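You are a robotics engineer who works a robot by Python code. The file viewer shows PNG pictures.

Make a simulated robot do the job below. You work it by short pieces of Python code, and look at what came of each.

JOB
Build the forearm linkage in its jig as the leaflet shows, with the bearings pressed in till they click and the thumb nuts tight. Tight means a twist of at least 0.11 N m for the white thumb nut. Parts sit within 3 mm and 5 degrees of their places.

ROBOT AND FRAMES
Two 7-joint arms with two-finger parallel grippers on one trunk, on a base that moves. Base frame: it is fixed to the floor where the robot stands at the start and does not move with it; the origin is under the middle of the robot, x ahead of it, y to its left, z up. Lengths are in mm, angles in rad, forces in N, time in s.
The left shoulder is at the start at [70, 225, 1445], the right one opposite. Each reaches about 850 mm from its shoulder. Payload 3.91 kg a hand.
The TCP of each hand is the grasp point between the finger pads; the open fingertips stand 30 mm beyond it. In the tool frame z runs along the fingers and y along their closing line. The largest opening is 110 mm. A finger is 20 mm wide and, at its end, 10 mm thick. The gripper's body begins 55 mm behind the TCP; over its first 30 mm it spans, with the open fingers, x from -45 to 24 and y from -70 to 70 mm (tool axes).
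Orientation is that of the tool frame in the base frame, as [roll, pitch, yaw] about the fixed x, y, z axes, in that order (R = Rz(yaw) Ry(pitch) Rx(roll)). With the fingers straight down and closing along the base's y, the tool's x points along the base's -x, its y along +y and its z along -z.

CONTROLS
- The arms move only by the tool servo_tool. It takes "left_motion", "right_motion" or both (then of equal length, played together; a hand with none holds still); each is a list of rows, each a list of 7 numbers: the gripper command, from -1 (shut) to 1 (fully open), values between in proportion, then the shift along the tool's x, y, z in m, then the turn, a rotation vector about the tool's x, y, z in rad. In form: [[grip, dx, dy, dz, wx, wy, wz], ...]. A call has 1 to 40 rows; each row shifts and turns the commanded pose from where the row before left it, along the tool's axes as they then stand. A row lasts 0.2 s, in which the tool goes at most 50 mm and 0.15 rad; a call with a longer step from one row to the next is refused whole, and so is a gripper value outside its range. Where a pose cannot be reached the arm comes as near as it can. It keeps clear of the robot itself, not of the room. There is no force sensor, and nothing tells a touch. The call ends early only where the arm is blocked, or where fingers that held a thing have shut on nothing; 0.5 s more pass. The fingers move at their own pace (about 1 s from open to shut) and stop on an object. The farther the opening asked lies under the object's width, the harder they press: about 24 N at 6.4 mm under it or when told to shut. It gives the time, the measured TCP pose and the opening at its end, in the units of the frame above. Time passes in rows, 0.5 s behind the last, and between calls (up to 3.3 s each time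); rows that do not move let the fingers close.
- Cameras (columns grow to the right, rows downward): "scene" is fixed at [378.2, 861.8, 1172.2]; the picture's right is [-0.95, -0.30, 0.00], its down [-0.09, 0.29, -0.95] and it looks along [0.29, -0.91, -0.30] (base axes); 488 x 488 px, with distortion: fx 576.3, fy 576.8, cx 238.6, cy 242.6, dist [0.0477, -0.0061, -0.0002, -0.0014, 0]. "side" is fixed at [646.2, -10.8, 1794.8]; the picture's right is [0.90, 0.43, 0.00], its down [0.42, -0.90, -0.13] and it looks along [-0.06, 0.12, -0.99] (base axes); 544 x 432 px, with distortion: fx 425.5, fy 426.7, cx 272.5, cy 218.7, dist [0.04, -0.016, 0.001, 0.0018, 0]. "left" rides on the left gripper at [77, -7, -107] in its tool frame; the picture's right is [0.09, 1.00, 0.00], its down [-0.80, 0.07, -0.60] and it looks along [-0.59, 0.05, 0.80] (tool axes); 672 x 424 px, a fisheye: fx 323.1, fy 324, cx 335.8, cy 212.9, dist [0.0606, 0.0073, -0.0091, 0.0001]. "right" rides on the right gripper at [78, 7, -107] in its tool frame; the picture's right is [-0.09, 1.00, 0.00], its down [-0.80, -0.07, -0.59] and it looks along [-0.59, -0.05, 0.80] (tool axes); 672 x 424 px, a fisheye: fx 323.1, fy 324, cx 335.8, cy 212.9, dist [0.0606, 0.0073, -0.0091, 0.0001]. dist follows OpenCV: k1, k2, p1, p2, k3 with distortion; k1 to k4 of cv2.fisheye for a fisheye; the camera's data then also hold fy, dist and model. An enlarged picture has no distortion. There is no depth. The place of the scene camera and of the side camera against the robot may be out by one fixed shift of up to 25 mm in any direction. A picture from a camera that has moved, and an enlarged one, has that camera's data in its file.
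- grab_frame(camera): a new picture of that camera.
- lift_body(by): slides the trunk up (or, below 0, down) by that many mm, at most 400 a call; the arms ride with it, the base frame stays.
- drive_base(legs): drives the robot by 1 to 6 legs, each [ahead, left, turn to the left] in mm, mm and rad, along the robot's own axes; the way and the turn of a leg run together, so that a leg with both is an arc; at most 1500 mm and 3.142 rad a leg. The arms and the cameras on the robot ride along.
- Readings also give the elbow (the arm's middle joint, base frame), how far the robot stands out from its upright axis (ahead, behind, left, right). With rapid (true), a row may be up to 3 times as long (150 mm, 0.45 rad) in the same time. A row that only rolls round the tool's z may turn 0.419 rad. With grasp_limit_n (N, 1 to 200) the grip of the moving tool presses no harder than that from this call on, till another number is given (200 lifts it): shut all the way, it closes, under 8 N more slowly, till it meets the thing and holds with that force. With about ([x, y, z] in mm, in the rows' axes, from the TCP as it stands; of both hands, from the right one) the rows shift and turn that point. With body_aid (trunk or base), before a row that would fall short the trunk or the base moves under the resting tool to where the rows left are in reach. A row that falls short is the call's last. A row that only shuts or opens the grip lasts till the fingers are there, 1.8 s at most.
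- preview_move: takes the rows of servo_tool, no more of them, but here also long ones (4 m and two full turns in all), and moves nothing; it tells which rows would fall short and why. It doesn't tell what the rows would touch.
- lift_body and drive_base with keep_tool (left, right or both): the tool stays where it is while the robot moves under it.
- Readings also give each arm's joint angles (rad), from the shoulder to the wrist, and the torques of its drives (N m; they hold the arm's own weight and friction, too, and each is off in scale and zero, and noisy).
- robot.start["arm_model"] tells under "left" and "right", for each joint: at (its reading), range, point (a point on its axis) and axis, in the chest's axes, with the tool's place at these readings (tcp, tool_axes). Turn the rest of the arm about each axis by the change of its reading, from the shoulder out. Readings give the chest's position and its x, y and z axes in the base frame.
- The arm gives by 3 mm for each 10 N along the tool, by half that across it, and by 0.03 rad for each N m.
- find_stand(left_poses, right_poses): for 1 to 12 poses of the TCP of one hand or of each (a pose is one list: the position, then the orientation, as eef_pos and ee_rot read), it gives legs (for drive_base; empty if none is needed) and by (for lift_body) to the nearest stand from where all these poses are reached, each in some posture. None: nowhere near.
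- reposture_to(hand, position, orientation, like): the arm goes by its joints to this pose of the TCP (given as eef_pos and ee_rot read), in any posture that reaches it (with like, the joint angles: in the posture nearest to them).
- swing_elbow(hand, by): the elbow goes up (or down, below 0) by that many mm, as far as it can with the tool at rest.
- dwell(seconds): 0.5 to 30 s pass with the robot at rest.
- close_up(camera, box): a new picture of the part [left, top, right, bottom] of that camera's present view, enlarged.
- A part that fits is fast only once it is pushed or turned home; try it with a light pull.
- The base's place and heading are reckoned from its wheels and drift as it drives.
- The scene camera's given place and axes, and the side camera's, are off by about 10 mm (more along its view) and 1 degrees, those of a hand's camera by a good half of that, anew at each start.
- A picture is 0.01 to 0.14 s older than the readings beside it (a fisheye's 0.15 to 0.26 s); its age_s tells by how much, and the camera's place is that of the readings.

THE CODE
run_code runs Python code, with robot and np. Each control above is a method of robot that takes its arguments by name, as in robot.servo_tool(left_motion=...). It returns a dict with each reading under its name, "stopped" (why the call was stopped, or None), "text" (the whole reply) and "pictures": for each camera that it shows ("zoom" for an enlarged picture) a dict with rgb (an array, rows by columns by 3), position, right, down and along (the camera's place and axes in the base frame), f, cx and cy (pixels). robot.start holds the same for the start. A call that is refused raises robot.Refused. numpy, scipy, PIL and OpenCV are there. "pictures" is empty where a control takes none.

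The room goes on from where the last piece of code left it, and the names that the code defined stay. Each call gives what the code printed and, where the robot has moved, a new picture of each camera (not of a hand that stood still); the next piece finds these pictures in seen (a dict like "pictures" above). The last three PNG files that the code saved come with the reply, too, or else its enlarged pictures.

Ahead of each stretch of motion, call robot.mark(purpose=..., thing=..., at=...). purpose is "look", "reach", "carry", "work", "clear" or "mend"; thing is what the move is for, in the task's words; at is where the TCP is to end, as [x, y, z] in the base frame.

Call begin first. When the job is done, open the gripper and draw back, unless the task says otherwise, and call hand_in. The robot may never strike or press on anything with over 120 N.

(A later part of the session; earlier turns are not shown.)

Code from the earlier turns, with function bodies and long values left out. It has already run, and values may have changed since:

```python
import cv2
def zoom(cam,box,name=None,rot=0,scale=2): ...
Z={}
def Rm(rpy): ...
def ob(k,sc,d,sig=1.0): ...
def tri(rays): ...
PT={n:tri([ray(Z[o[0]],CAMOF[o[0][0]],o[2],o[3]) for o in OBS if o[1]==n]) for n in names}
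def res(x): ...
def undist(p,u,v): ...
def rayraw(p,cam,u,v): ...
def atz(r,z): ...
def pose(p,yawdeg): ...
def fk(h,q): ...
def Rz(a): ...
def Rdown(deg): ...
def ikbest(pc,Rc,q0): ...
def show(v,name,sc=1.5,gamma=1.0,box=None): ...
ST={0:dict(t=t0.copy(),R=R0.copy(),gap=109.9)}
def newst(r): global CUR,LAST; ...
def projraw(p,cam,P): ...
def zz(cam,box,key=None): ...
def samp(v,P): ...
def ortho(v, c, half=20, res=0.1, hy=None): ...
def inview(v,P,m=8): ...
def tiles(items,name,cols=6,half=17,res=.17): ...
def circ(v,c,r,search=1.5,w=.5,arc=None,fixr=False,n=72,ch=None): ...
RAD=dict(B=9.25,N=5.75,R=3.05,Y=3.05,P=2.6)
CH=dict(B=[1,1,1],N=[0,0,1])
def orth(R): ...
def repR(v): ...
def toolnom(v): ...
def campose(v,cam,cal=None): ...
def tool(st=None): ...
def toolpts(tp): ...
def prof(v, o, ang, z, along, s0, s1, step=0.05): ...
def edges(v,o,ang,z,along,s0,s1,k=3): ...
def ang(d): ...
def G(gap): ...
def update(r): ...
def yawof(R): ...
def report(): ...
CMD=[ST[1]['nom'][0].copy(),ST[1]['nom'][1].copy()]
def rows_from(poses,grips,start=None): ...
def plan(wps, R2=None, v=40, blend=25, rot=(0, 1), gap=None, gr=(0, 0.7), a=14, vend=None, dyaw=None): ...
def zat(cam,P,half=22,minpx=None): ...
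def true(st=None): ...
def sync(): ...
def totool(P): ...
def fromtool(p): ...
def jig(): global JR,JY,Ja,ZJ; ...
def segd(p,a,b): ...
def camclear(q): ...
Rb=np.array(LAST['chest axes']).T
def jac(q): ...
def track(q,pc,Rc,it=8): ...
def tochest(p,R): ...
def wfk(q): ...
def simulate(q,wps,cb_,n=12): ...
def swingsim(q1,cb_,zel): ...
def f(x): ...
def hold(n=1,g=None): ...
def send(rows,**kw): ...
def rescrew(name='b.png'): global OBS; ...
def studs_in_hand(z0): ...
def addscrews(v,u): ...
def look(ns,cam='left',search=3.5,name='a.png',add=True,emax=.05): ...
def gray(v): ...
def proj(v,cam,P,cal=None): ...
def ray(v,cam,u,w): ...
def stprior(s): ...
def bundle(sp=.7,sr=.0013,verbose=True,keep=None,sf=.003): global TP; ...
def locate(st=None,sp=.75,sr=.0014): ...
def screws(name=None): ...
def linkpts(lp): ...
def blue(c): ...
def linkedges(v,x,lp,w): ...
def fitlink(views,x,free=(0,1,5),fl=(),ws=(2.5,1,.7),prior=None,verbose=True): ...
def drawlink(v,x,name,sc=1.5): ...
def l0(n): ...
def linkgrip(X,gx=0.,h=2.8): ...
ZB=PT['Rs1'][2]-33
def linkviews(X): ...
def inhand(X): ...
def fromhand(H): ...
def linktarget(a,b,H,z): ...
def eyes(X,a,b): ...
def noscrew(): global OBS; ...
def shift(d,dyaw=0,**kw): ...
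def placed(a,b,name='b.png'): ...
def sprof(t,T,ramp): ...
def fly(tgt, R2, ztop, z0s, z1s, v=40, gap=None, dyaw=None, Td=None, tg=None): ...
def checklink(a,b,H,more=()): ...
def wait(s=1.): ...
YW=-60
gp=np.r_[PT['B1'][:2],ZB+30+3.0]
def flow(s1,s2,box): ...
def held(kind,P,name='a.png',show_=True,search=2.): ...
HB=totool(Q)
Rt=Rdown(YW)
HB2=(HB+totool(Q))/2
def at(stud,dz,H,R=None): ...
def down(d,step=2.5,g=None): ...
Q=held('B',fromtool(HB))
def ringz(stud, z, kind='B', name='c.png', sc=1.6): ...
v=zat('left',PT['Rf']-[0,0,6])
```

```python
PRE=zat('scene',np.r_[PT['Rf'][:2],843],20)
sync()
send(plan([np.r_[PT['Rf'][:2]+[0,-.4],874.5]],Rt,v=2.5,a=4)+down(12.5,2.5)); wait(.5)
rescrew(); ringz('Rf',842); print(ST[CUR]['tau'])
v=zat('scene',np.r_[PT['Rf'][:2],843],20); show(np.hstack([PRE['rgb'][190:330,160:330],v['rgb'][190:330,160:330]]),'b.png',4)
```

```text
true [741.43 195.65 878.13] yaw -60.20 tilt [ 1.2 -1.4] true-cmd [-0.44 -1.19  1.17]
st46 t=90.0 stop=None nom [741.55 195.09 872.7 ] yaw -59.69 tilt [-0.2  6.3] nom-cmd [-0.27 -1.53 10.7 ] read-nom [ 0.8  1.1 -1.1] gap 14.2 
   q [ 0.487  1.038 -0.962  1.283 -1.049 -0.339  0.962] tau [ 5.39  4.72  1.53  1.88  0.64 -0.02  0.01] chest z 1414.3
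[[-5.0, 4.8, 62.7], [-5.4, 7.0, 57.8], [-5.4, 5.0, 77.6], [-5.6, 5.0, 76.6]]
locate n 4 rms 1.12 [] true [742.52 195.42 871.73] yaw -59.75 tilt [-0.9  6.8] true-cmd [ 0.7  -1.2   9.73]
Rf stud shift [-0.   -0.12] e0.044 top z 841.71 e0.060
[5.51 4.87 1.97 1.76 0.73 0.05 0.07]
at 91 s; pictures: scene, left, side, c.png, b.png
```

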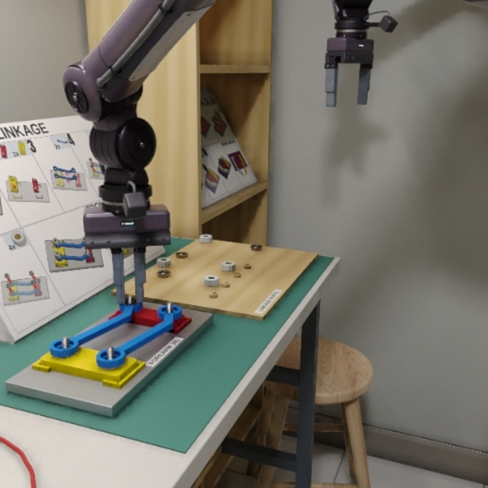

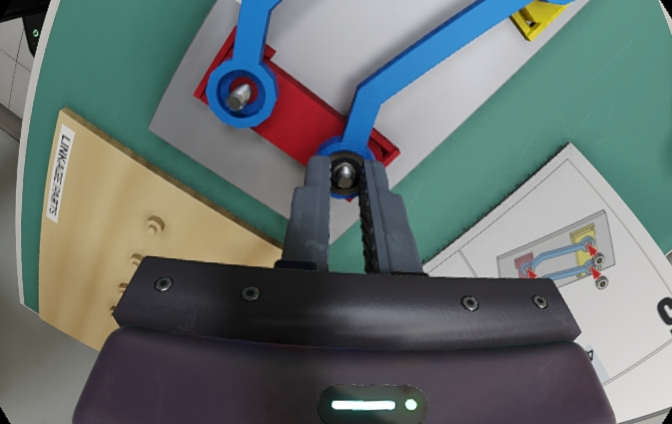

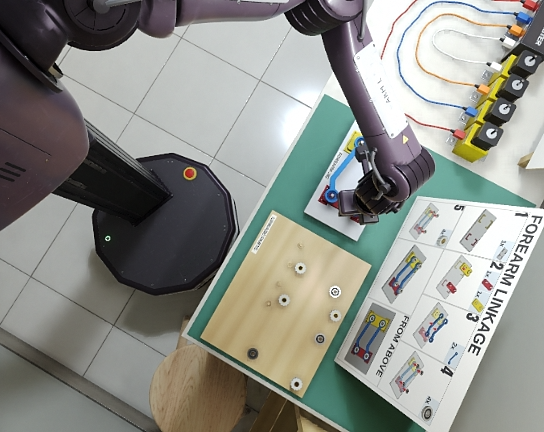

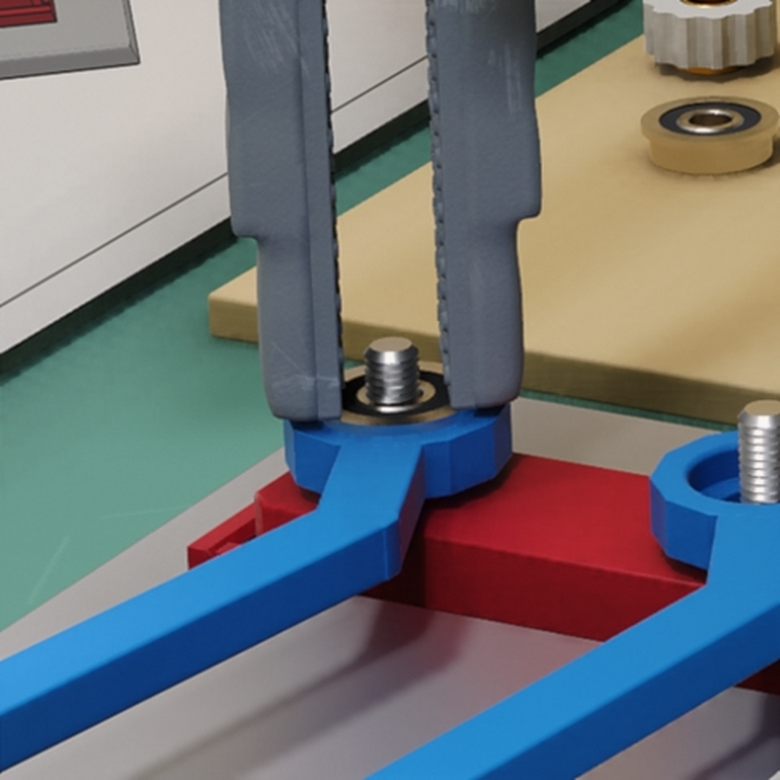

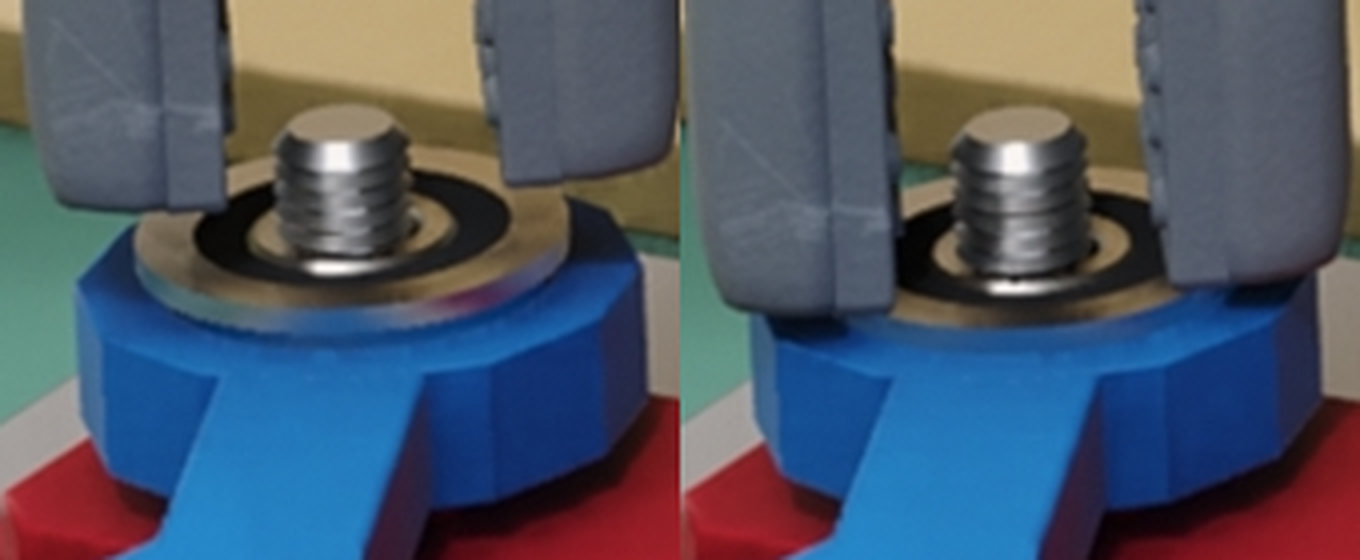

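```python
def force(s1,s0):
    p,R,pts,ax=fk('left',ST[s1]['q']); J=np.cross(ax,p-pts)/1000; d=np.mean([ST[s]['tau'] for s in (s1,s1-1)],0)-np.mean([ST[s]['tau'] for s in (s0,s0-1)],0)
    return (-Rb@np.linalg.lstsq(J,d,rcond=None)[0]).round(1)
print(force(47,45))
send(down(6,3)); wait(.5); print(force(CUR,45)); rescrew(); ringz('Rf',842);
```

```text
[-3.3  2.1 24. ]
st48 t=91.2 stop=None nom [742.72 197.31 872.24] yaw -59.58 tilt [0.3 7.6] nom-cmd [ 0.9   0.69 16.24] read-nom [-0.  -1.4 -0.8] gap 14.2 
   q [ 0.496  1.028 -0.963  1.262 -1.054 -0.339  0.951] tau [ 2.65  1.77 -0.52  0.65  1.47  0.03  0.  ] chest z 1414.3
[-6.6  3.5 38.8]
[[2.4, 0.8, 66.6], [3.2, 3.0, 58.1], [2.8, 1.4, 74.2], [3.0, 0.8, 77.6]]
locate n 4 rms 1.08 [] true [742.72 195.92 871.83] yaw -59.56 tilt [-0.3  7.9] true-cmd [ 0.9  -0.7  15.83]
Rf stud shift [ 0.21 -0.05] e0.053 top z 841.75 e0.057
at 92 s; pictures: scene, side, c.png
```

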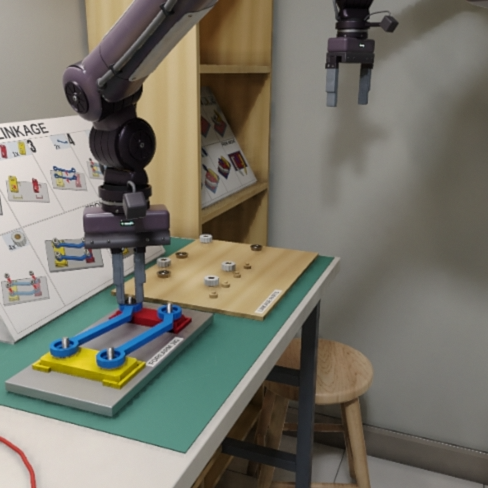

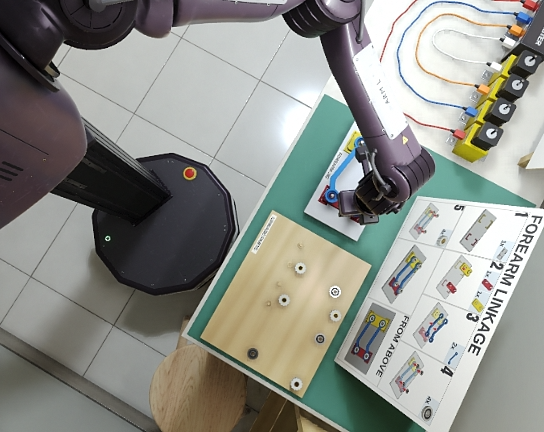

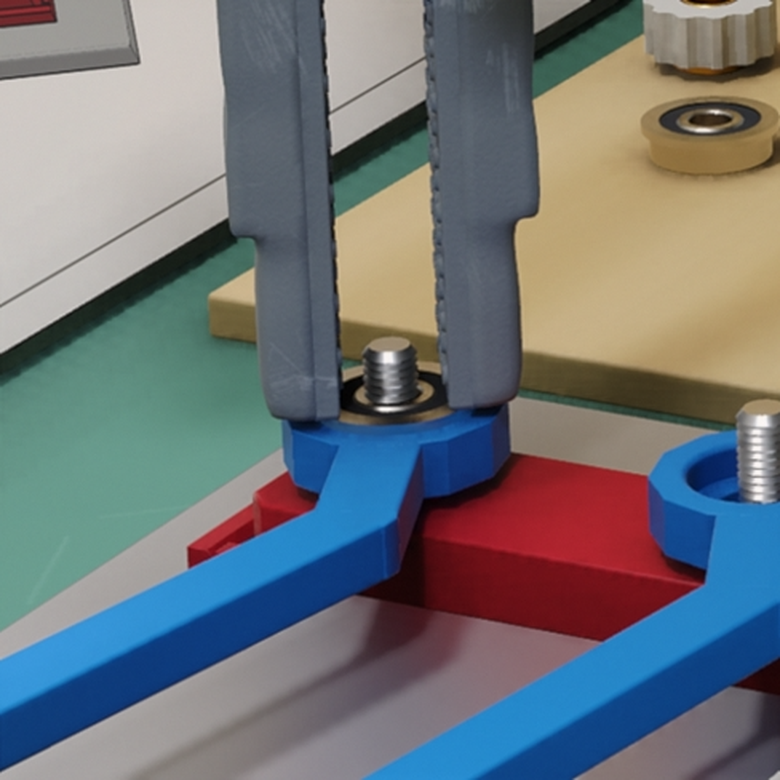

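```python
def reach_small(n,thing,h,yaw=None,z0s=884,ztop=892,gap=36):
    global gp
    gp=np.r_[PT[n][:2],ZB+30+h]
    robot.mark(purpose='reach',thing=thing,at=gp.tolist())
    rows=fly(gp+[0,0,2.0],Rdown(YW if yaw is None else yaw),ztop,z0s,860,gap=gap); send(rows); wait(.5)
reach_small('B2','bearing',3.0)
look(['B2','N1','N3','P1','N2','P2']); locate()
ringz('Rf',842,name=None); v=zat('scene',np.r_[PT['Rf'][:2],843],20); show(np.hstack([PRE['rgb'][190:330,160:330],v['rgb'][190:330,160:330]]),'c.png',4)
o=look(['Yn','Yf','Rn','Rf'],cam='side',search=1,name=None,add=False); o=look(['Yn','Yf','Rn','Rf'],cam='scene',search=1,name=None,add=False)
XN=placed('Yn','Rn'); XF=placed('Yf','Rf')
```

```text
st50 t=95.6 stop=None nom [776.46  11.17 844.46] yaw -59.67 tilt [-5.8  6. ] nom-cmd [-0.04  0.99 -0.92] read-nom [ 1.7  0.  -1. ] gap 36.4 
   q [ 0.764  0.522 -1.07   0.845 -1.096 -0.503  0.993] tau [16.66  3.06  4.81  5.41 -0.02  0.1   0.04] chest z 1414.4
B2 [-0.8  -0.61] r9.24 e0.008; N1 [-0.82 -0.68] r5.73 e0.012; N3 [-0.77 -0.56] r5.71 e0.014; P1 n/a; N2 [-0.77 -0.71] r5.71 e0.020; P2 [ 3.53 -2.92] r2.47 e0.150 BAD
locate n 4 rms 0.16 [] true [777.24  11.15 844.52] yaw -59.72 tilt [-5.2  5.5] true-cmd [ 0.75  0.97 -0.87]
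Rf stud shift [ 0.67 -0.72] e0.043 top z 841.74 e0.028
Yn [0.2  0.09] r3.04 e0.036; Yf [0.18 0.11] r3.09 e0.040; Rn [ 0.84 -0.64] r3.03 e0.107 BAD; Rf [ 0.02 -0.99] r2.97 e0.094 BAD
Yn [ 0.2  -0.06] r2.98 e0.049; Yf [ 0.19 -0.07] r3.01 e0.052 BAD; Rn [ 0.71 -0.5 ] r2.93 e0.050 BAD; Rf [ 0.69 -0.82] r2.99 e0.043
link [686.02 272.28 831.46] [ 0.    0.   85.45] [] n [60, 1, 96] med 0.074
eye-stud [  0.28   0.74 -17.86] [  0.47   0.85 -17.85]
link [749.51 265.85 831.34] [ 0.    0.   84.34] [] n [61, 15, 69] med 0.077
eye-stud [  3.3   -1.08 -17.96] [  0.79  -0.83 -17.97]
at 96 s; pictures: scene, right, left, side, a.png, c.png, b.png
```

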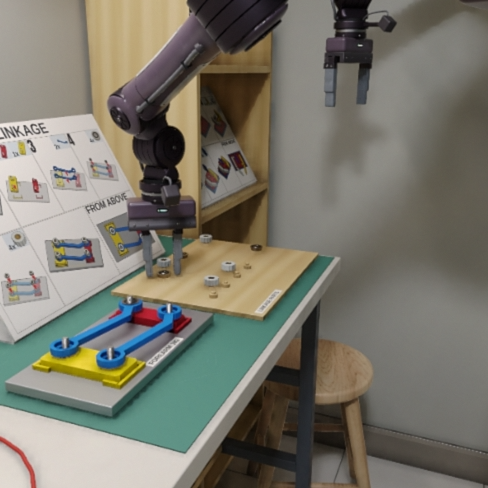

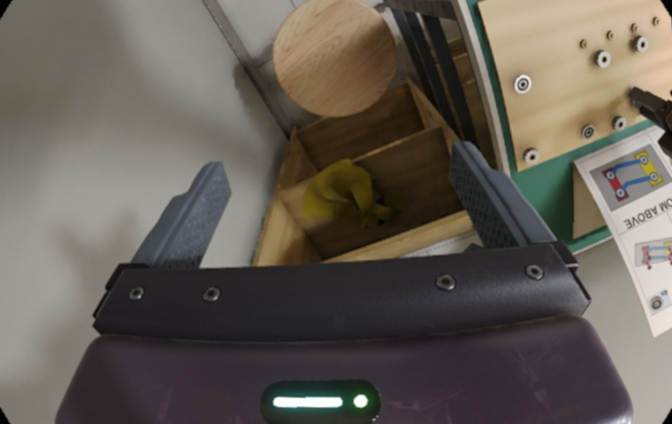

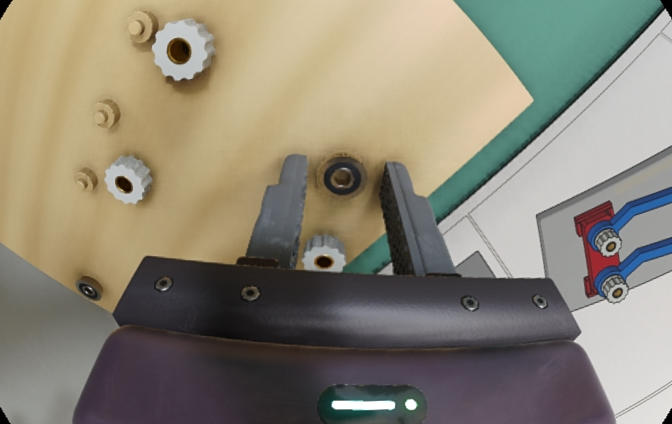

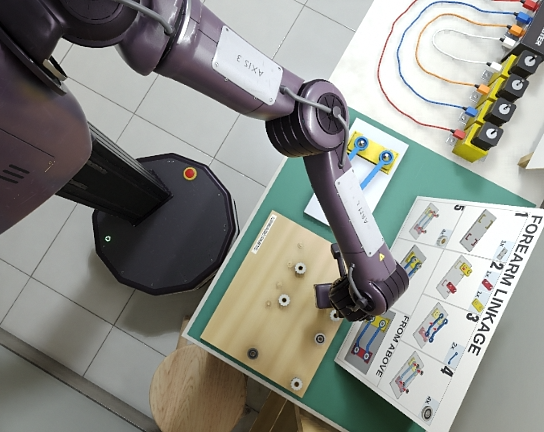

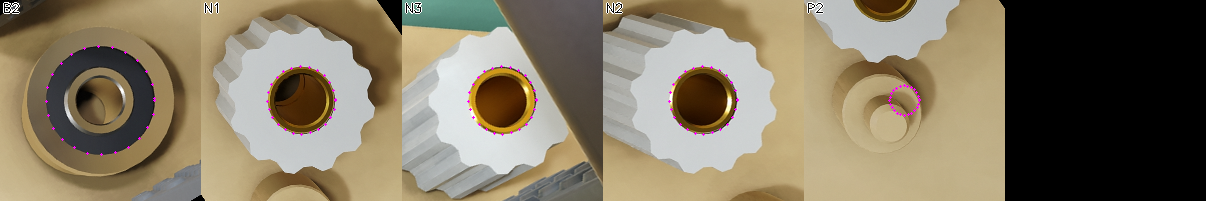

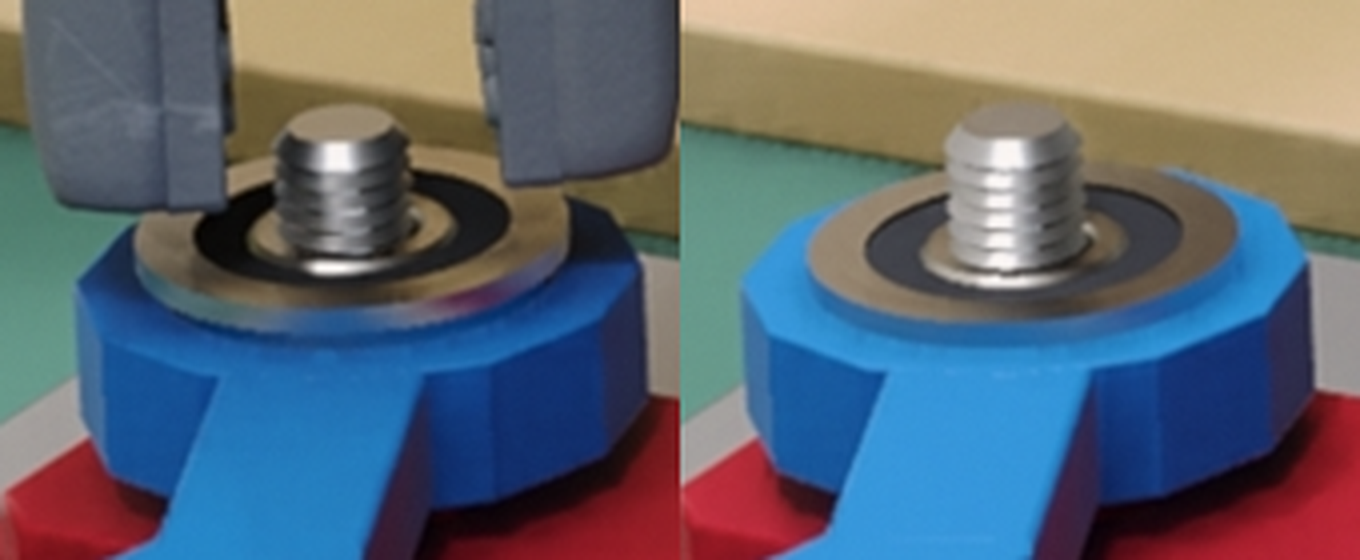

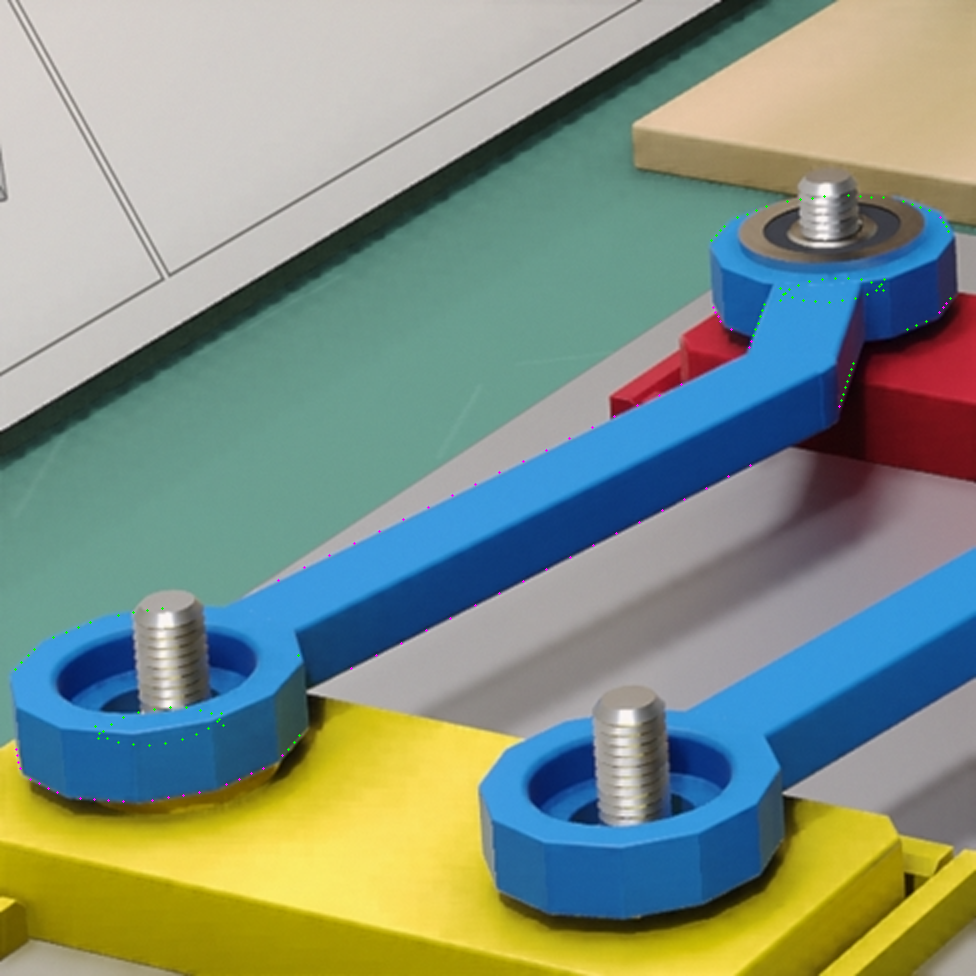

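```python
def jigshift():
    for k,P in (('c5',PT['jy1']),('c5',PT['jy3']),('c4',PT['jl1']),('c4',PT['jr1']),('s3',PT['jy1']),('s3',PT['jl3']),('s2',PT['jr2']),('s2',PT['jr4'])):
        v=zat(Z[k]['cam'],P,20); a=ortho(Z[k],P,4,.1).astype(np.float32).mean(2); b=ortho(v,P,4,.1).astype(np.float32).mean(2)
        try: cc,W=cv2.findTransformECC(a,b,np.eye(2,3,dtype=np.float32),cv2.MOTION_TRANSLATION); print(k,P[:2].round(0),(-W[::-1,2]*.1).round(2),round(cc,2))
        except Exception as e: print(k,'n/a')
jigshift()
```

```text
c5 [665. 370.] [-0.28  0.1 ] 0.98
c5 [783. 362.] [-0.06  0.05] 0.98
c4 [647. 234.] [-0.1   0.08] 1.0
c4 [660. 225.] [-0.58 -0.05] 0.84
s3 [665. 370.] [-0.03  0.1 ] 0.98
s3 [653. 314.] [3.42 2.54] 0.7
s2 [656. 182.] [-0.09 -0.23] 0.73
s2 n/a
at 96 s; pictures: 517_zoom.png, 518_zoom.png, 519_zoom.png
```

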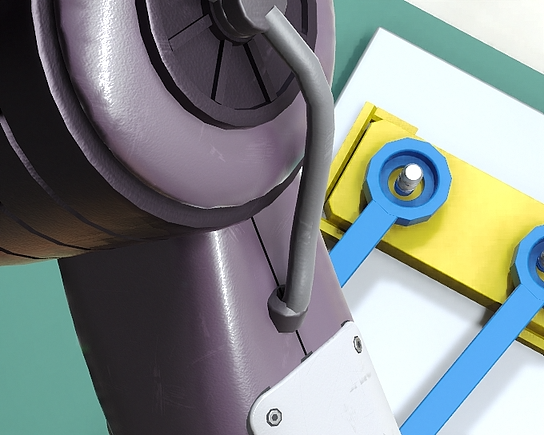

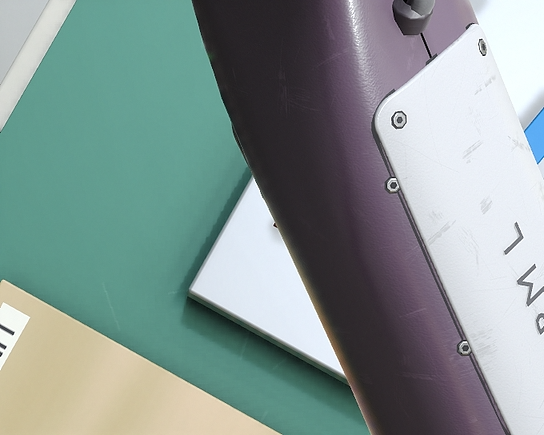

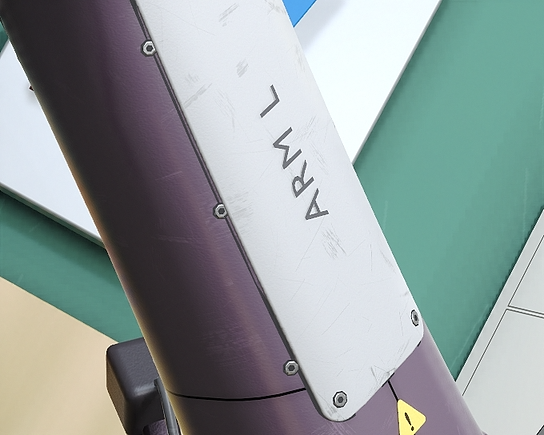

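```python
for n,d in dict(Yn=(.2,0),Yf=(.19,0),Rn=(.65,-.5),Rf=(.6,-.7)).items(): PT[n]=PT[n]+[d[0],d[1],0]
def grip_small(n,thing,marks,yaw=None):
    global HB
    sync(); robot.mark(purpose='reach',thing=thing,at=gp.tolist())
    send(plan([gp],Rdown(YW if yaw is None else yaw),v=3,a=6)+hold(1)+hold(1,-1)); wait(.5)
    look(marks,name=None); locate(); rescrew(); Q=held(n[0],PT[n]); 
    v=zat('left',PT[n]); c,rr,e=circ(v,PT[n]+[0,0,.1],RAD[n[0]],2,ch=CH[n[0]],w=.4); HB=totool(c); print('HB',HB,rr,e)
grip_small('B2','bearing',['N1','N2','N3'])
assert 22<ST[CUR]['gap']<25.5 and abs(HB[0])<2
sync(); Rt=Rdown(-109); tg_=at('Yf',10,HB)
robot.mark(purpose='carry',thing='bearing',at=(tg_-[0,0,11]).tolist())
send(fly(tg_,Rt,892,858,886,v=34)); wait(.5)
look(['Yn','Rf','Rn'],name=None); locate(); rescrew(); Q=held('B',fromtool(HB)); print('off',Q-PT['Yf'],fromtool(HB)-PT['Yf'])
```

```text
true [777.24  11.15 844.52] yaw -59.72 tilt [-5.2  5.5] true-cmd [ 0.75  0.97 -0.87]
st52 t=97.5 stop=None nom [774.41   9.53 843.96] yaw -60.10 tilt [3.7 3.2] nom-cmd [-2.09 -0.65  0.58] read-nom [0.5 0.4 0.2] gap 23.4 
   q [ 0.757  0.527 -1.073  0.864 -1.082 -0.506  0.991] tau [15.9   3.29  4.86  4.95 -0.08 -0.02  0.02] chest z 1414.4
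N1 [-1.64 -0.73] r5.76 e0.010; N2 [-1.56 -1.01] r5.72 e0.020; N3 [-1.06 -0.74] r5.73 e0.014
locate n 3 rms 0.39 [] true [775.74   9.31 843.43] yaw -60.16 tilt [5.1 1.1] true-cmd [-0.75 -0.88  0.04]
[[-0.8, -0.4, 60.9], [-0.8, 0.6, 57.1], [-0.8, -0.2, 76.3], [-0.8, 0.0, 74.4]]
locate n 7 rms 0.60 [] true [775.8    9.32 843.43] yaw -60.18 tilt [4.1 1.3] true-cmd [-0.69 -0.87  0.04]
held [775.68   9.74 817.31] in tool [ 0.45 -0.   26.12] miss 0.02 [(np.float64(9.23), np.float64(0.033)), (np.float64(9.15), np.float64(0.077))]
HB [ 0.42   0.015 26.171] 9.226846608861527 0.0322495980353021
true [775.8    9.32 843.43] yaw -60.18 tilt [4.1 1.3] true-cmd [-0.69 -0.87  0.04]
st54 t=102.6 stop=None nom [753.83 335.61 883.74] yaw -108.90 tilt [-0.3 -4.4] nom-cmd [ 0.68 -0.59 -1.73] read-nom [-1.1  0.4  0.2] gap 23.4 
   q [ 0.534  1.262 -1.162  1.168 -0.911 -0.019 -0.056] tau [ 9.5  13.05  6.04  1.37 -0.18  0.03  0.04] chest z 1414.2
Yn [ 0.47 -0.58] r3.01 e0.030; Rf [-1.74 -2.9 ] r2.96 e0.075 BAD; Rn [3.69 3.35] r2.96 e0.086 BAD
locate n 1 rms 0.02 [] true [752.93 335.77 883.75] yaw -109.01 tilt [-0.6 -5.8] true-cmd [-0.22 -0.43 -1.72]
[[-1.2, -2.6, 58.7], [-0.2, -3.2, 54.7], [-1.0, -1.4, 59.2], [-0.8, -2.6, 54.8]]
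locate n 5 rms 0.79 [] true [753.1  335.89 884.15] yaw -109.02 tilt [-0.  -4.2] true-cmd [-0.05 -0.31 -1.31]
held [754.14 337.71 858.38] in tool [ 2.16  0.36 25.77] miss 2.77 [(np.float64(9.22), np.float64(0.034)), (np.float64(9.42), np.float64(0.131))]
off [0.846 1.113 9.079] [-0.052 -0.423  8.685]
at 103 s; pictures: scene, left, side, b.png, c.png
```

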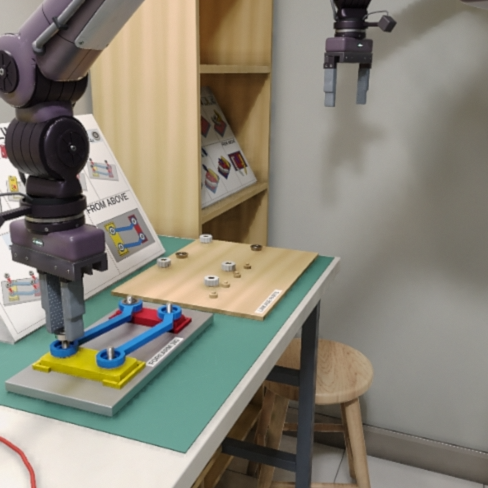

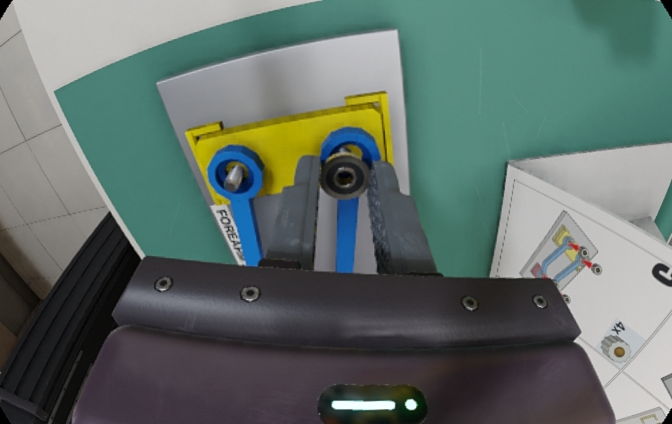

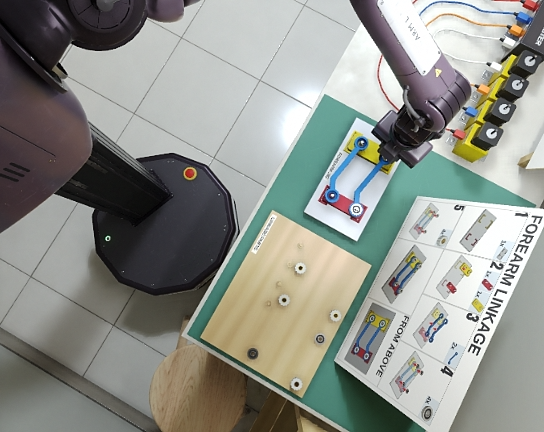

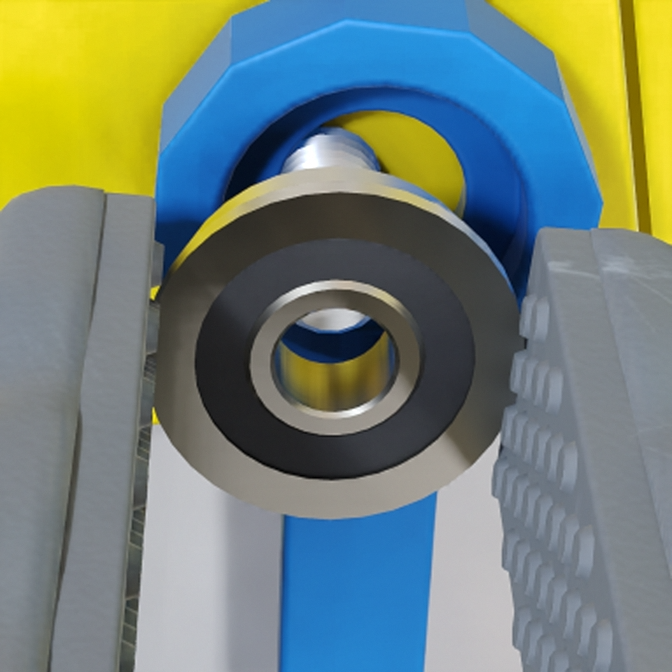

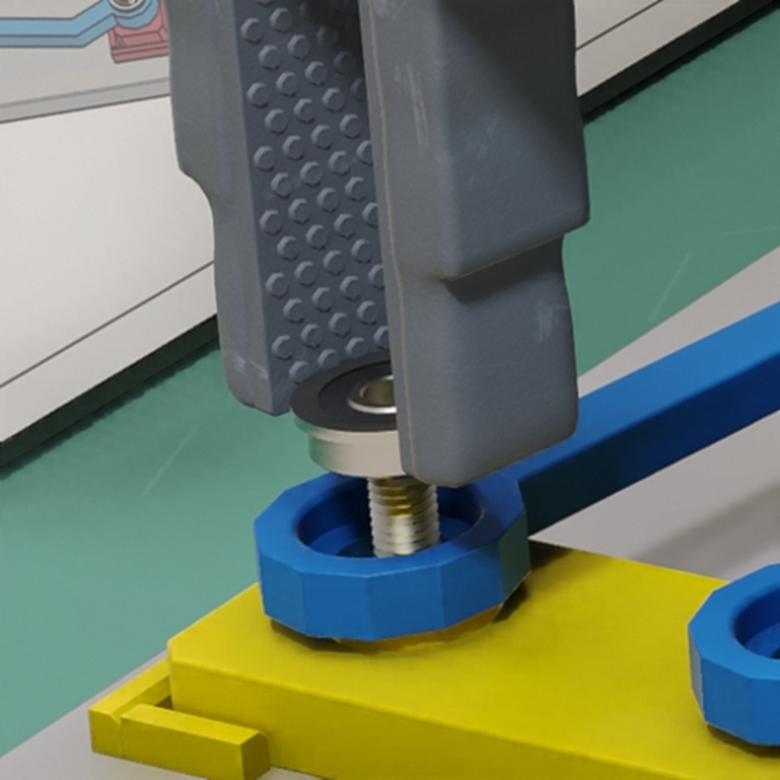

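```python
sync(); Rt=CMD[1].copy()
send(plan([at('Yf',8.2,HB)],Rt,v=2,a=4)+down(3,1.5)+down(6.3,2.2)); wait(.5)
look(['Yn'],name=None); locate(); rescrew(); print('off',fromtool(HB)-PT['Yf'],force(CUR,CUR-2))
v=zat('scene',PT['Yf'],22); show(v,'c.png',1.6); v=zat('left',PT['Yf'],22); show(v,'b.png',1)
```

```text
true [753.1  335.89 884.15] yaw -109.02 tilt [-0.  -4.2] true-cmd [-0.05 -0.31 -1.31]
st56 t=104.6 stop=None nom [751.8  336.22 873.05] yaw -109.07 tilt [-0.4 -5.8] nom-cmd [-1.35 -0.05 -1.32] read-nom [ 0.6  0.2 -0.9] gap 23.4 
   q [ 0.527  1.237 -1.168  1.133 -0.894 -0.016 -0.072] tau [ 8.74 13.04  5.74  1.6   0.01 -0.01  0.07] chest z 1414.2
Yn [-1.26 -0.49] r2.98 e0.017
locate n 1 rms 0.03 [] true [752.03 335.79 872.36] yaw -109.09 tilt [-0.6 -6.4] true-cmd [-1.12 -0.48 -2.01]
[[-4.0, -6.6, 54.5], [-3.4, -6.8, 55.0], [-4.0, -6.2, 56.1], [-4.0, -6.4, 51.4]]
locate n 5 rms 0.50 [] true [752.62 336.32 873.58] yaw -109.10 tilt [ 1.2 -3.7] true-cmd [-0.53  0.05 -0.79]
off [-0.498  0.022 -1.886] [ 0.5 -0.2  0.2]
at 105 s; pictures: scene, left, side, c.png, b.png
```

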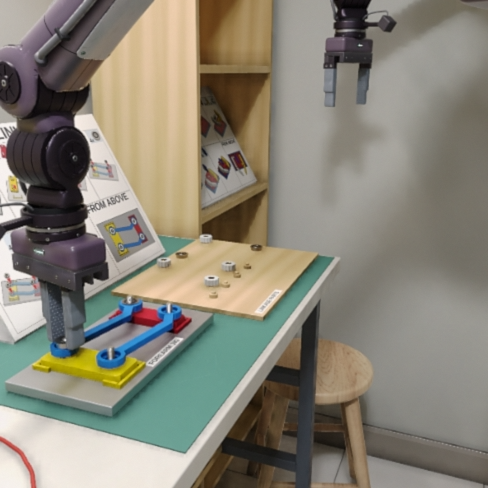

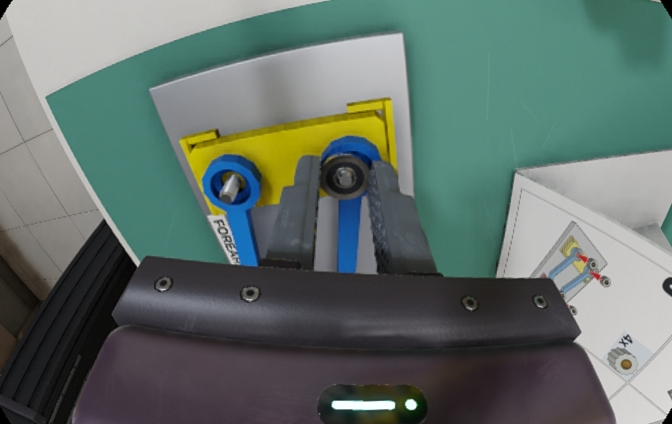

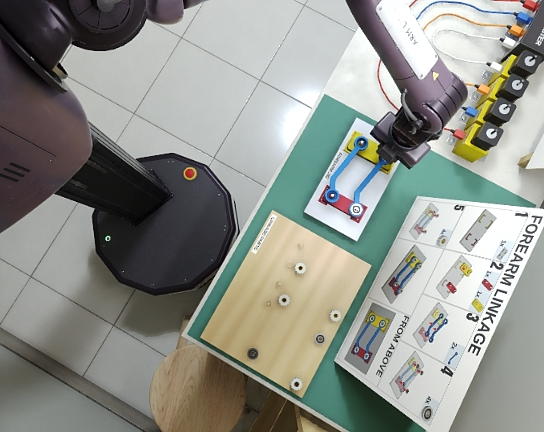

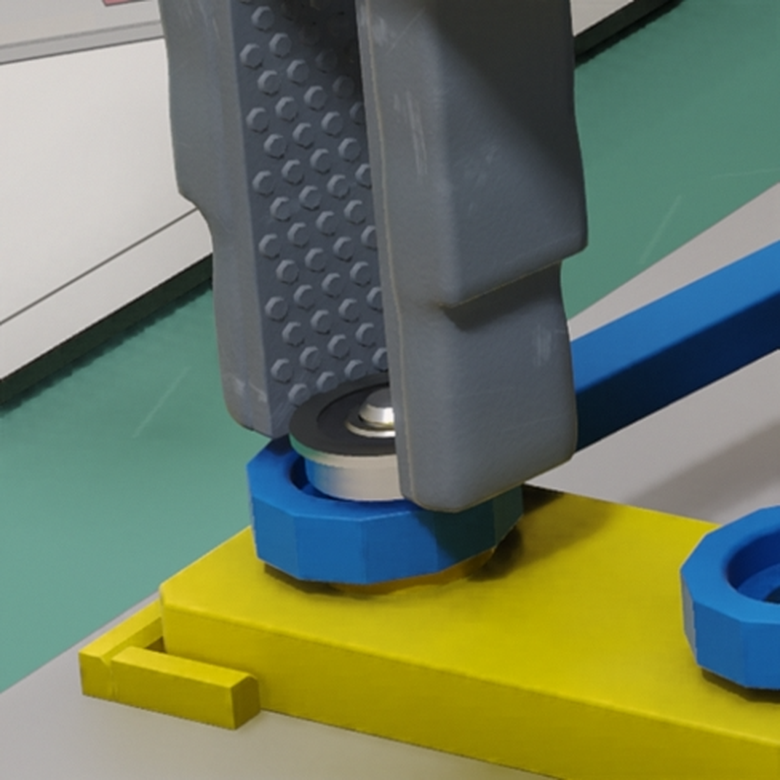

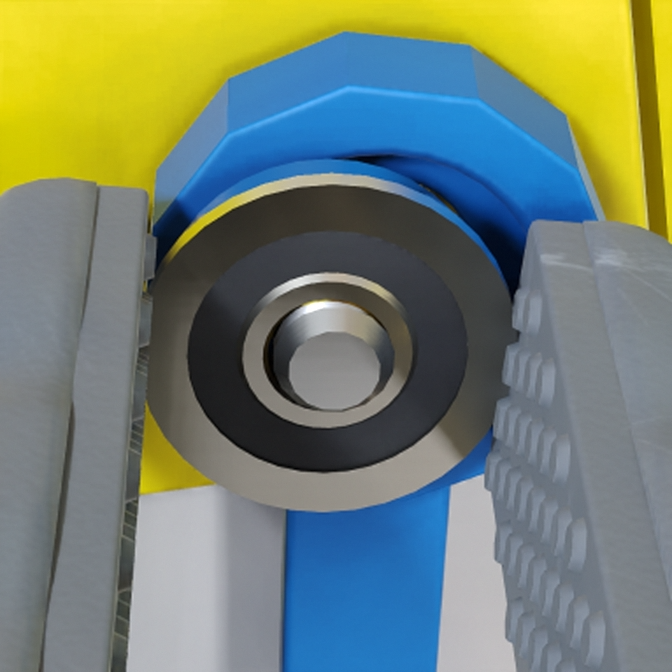

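```python
sync()
robot.mark(purpose='work',thing='blue link',at=np.r_[PT['Yf'][:2],865.5].tolist())
send(hold(1,G(46))+plan([np.r_[PT['Yf'][:2]+[-.1,-.9],865.7]],v=4,a=5,gap=46)+hold(1)+hold(1,G(30.3))); wait(.5)
look(['Yn'],name=None); locate(); rescrew()
v=zat('scene',PT['Yf'],22); show(v,'c.png',1.6); v=zat('left',PT['Yf']-[0,0,6],22); show(v,'b.png',1)
```

```text
true [752.62 336.32 873.58] yaw -109.10 tilt [ 1.2 -3.7] true-cmd [-0.53  0.05 -0.79]
st58 t=107.5 stop=None nom [754.15 336.59 865.89] yaw -109.04 tilt [ 2.5 -3.1] nom-cmd [0.95 0.9  0.19] read-nom [ 0.2 -0.3 -2.4] gap 31.6 
   q [ 0.527  1.21  -1.173  1.094 -0.883 -0.014 -0.086] tau [ 9.64 12.35  5.3   1.09  0.05  0.03  0.05] chest z 1414.2
Yn [-1.46 -0.37] r3.00 e0.015
locate n 1 rms 0.03 [] true [754.16 335.63 864.54] yaw -109.10 tilt [ 1.5 -5.4] true-cmd [ 0.97 -0.06 -1.16]
[[1.4, -1.8, 57.1], [2.6, -2.6, 55.5], [1.4, -2.2, 52.2], [0.6, -2.6, 51.3]]
locate n 5 rms 0.87 [] true [754.16 335.64 864.84] yaw -109.09 tilt [ 4.6 -2.9] true-cmd [ 0.97 -0.06 -0.86]
at 108 s; pictures: scene, left, side, c.png, b.png
```

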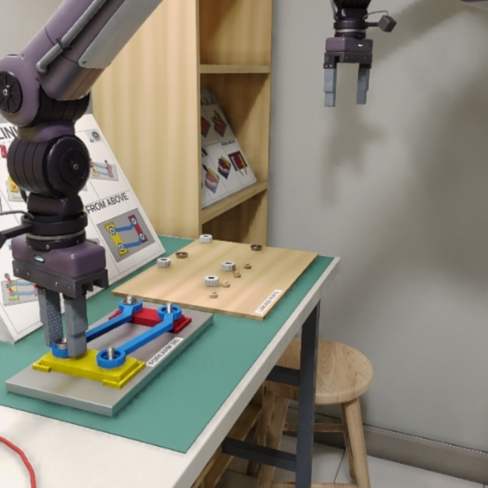

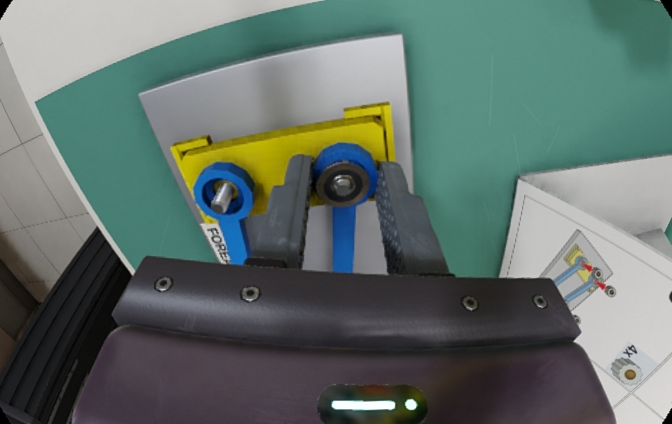

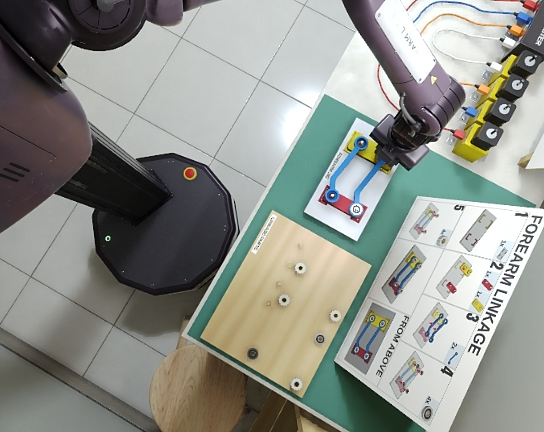

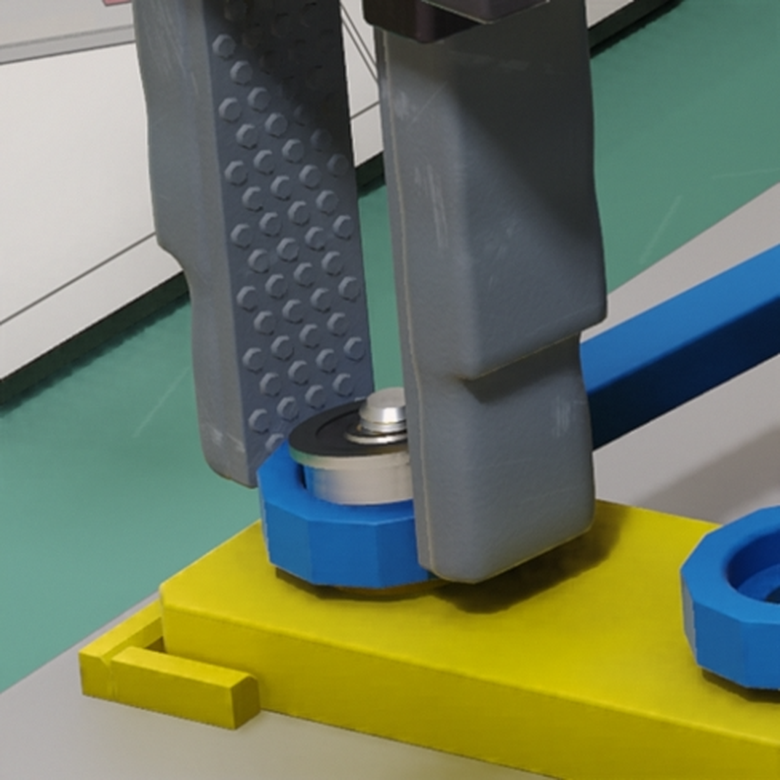

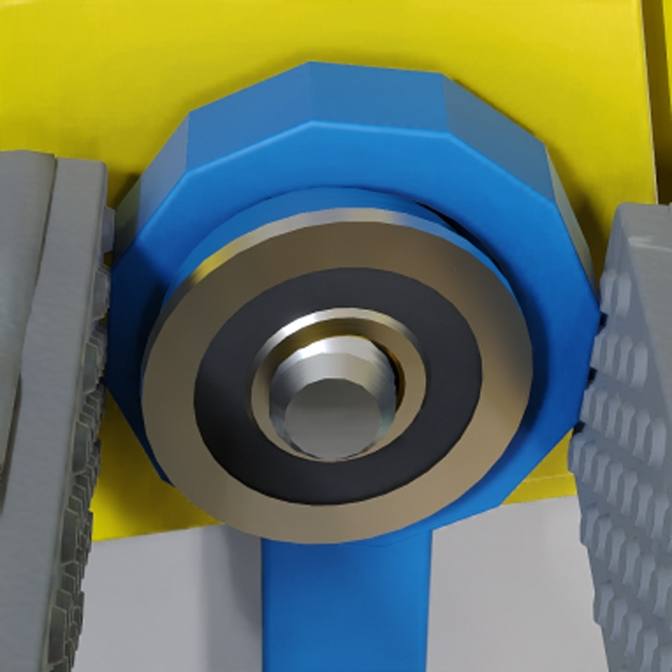

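```python
def eyeoff(a,b,end=0,X=None):
    s=(a,b)[end]; v=zat('left',PT[s]-[0,0,6],22); c,rr,e=circ(v,PT[s],3.0,1.5,w=.35)
    X=np.r_[(PT[a]+PT[b])[:2]/2,831.4,0,0,np.radians(ang(PT[a]-PT[b]))] if X is None else X
    X,_=fitlink([v],X,free=(0,1),verbose=False); E=X[:3]+Rz(X[5])@[70-140*end,0,0]; print('stud shift',(c-PT[s])[:2].round(2),round(e,3),'eye-stud',(E-c)[:2].round(2)); return (E-c)[:2]
d=eyeoff('Yf','Rf')
send(shift([-d[0],-d[1],.1],v=.7,a=2)); wait(.5)
look(['Yn'],name=None); locate(); rescrew(); d=eyeoff('Yf','Rf')
v=zat('scene',PT['Yf'],22); show(v,'c.png',1.6); v=zat('left',PT['Yf']-[0,0,6],22); show(v,'b.png',1)
```

```text
stud shift [-0.14 -0.28] 0.04 eye-stud [ 1.22 -0.53]
st60 t=108.7 stop=None nom [753.26 337.13 864.67] yaw -109.03 tilt [ 1.6 -6.6] nom-cmd [ 1.28  0.91 -1.13] read-nom [-0.2  1.6  0.3] gap 31.6 
   q [ 0.522  1.215 -1.173  1.101 -0.878 -0.014 -0.082] tau [ 7.89 13.    5.09  1.31 -0.07 -0.03  0.01] chest z 1414.2
Yn [-0.23  0.16] r2.97 e0.016
locate n 1 rms 0.05 [] true [753.21 336.86 864.99] yaw -109.03 tilt [ 0.8 -7. ] true-cmd [ 1.23  0.64 -0.81]
[[5.2, -1.0, 53.2], [4.2, -1.2, 59.2], [4.0, -0.4, 51.0], [4.2, -1.0, 49.6]]
locate n 5 rms 0.76 [] true [752.93 336.55 864.82] yaw -109.03 tilt [ 3.6 -2.1] true-cmd [ 0.96  0.33 -0.98]
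stud shift [-0.1  -0.19] 0.027 eye-stud [-0.08  0.33]
at 109 s; pictures: scene, side, c.png, b.png
```

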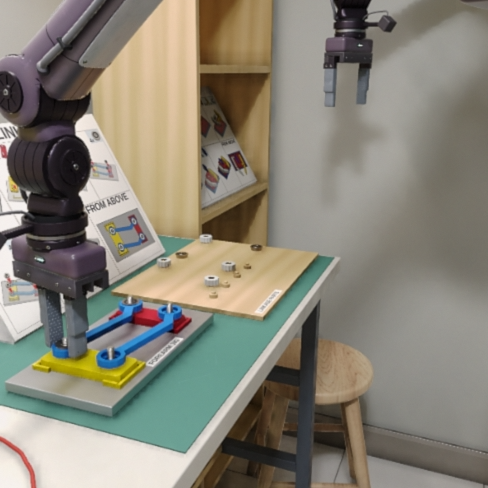

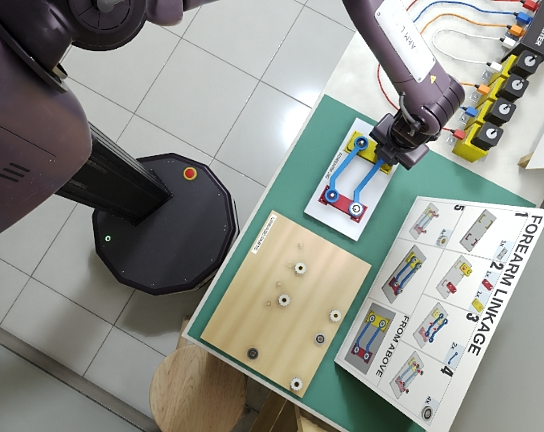

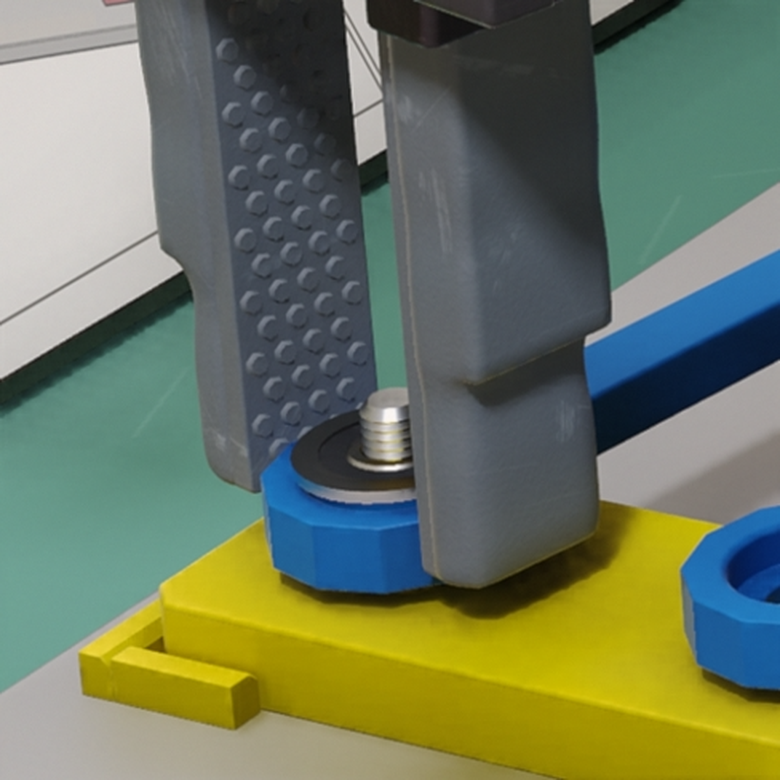

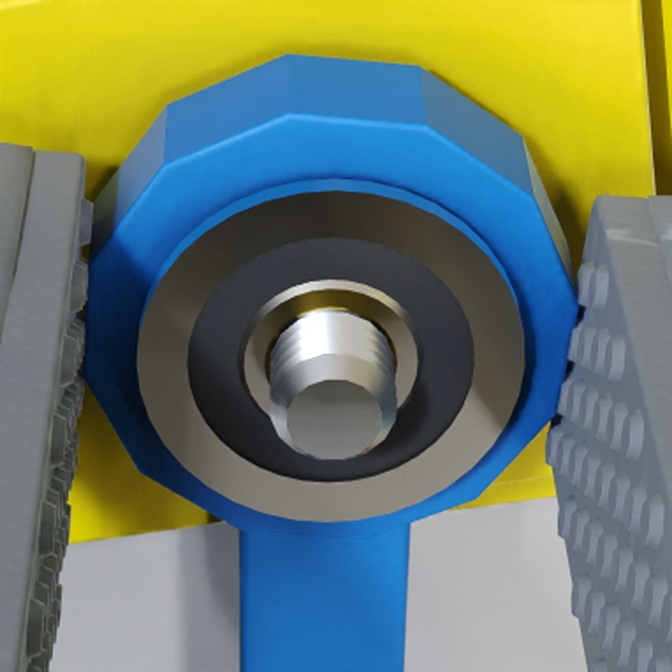

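```python
def press_rows(stud,over=13):
    c=PT[stud][:2]; ps=[(np.r_[c,875.],CMD[1])]+[(np.r_[c+np.array([-.6,.5])*max(0,(871.7-z)/over),z],CMD[1]) for z in np.linspace(872.5,871.7-over,5)]
    return ps
sync(); s0=CUR
robot.mark(purpose='work',thing='bearing',at=np.r_[PT['Yf'][:2],871.7].tolist())
send(hold(1,G(38))+plan([np.r_[PT['Yf'][:2],877]],v=6,a=7,gap=38)+hold(1,G(14)),quiet=True)
ps=press_rows('Yf'); send(rows_from(ps,[G(14)]*len(ps))+hold(1)); rescrew(); print(force(CUR,s0),ST[CUR]['tau'])
v=zat('scene',PT['Yf'],22); show(v,'c.png',1.6)
```

```text
true [752.93 336.55 864.82] yaw -109.03 tilt [ 3.6 -2.1] true-cmd [ 0.96  0.33 -0.98]
st63 t=113.0 stop=None nom [752.42 335.96 872.45] yaw -108.84 tilt [ 5.4 -2. ] nom-cmd [-0.28 -1.14 13.75] read-nom [ 1.6  1.  -1.4] gap 13.9 
   q [ 0.527  1.218 -1.164  1.098 -0.89  -0.012 -0.086] tau [ 3.04  5.23  0.59  1.23 -0.01 -0.05  0.04] chest z 1414.9
[[-7.6, 5.4, 54.2], [-8.0, 4.6, 57.4], [-7.6, 7.0, 51.8], [-7.4, 4.2, 53.7]]
locate n 4 rms 1.34 [('T3', array([ 0.1, -3.4]))] true [753.04 336.39 871.7 ] yaw -108.85 tilt [ 5.2 -2.4] true-cmd [ 0.34 -0.7  13.  ]
[-1.4  0.8 11.4] [ 3.04  5.23  0.59  1.23 -0.01 -0.05  0.04]
at 113 s; pictures: scene, left, side, c.png
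```

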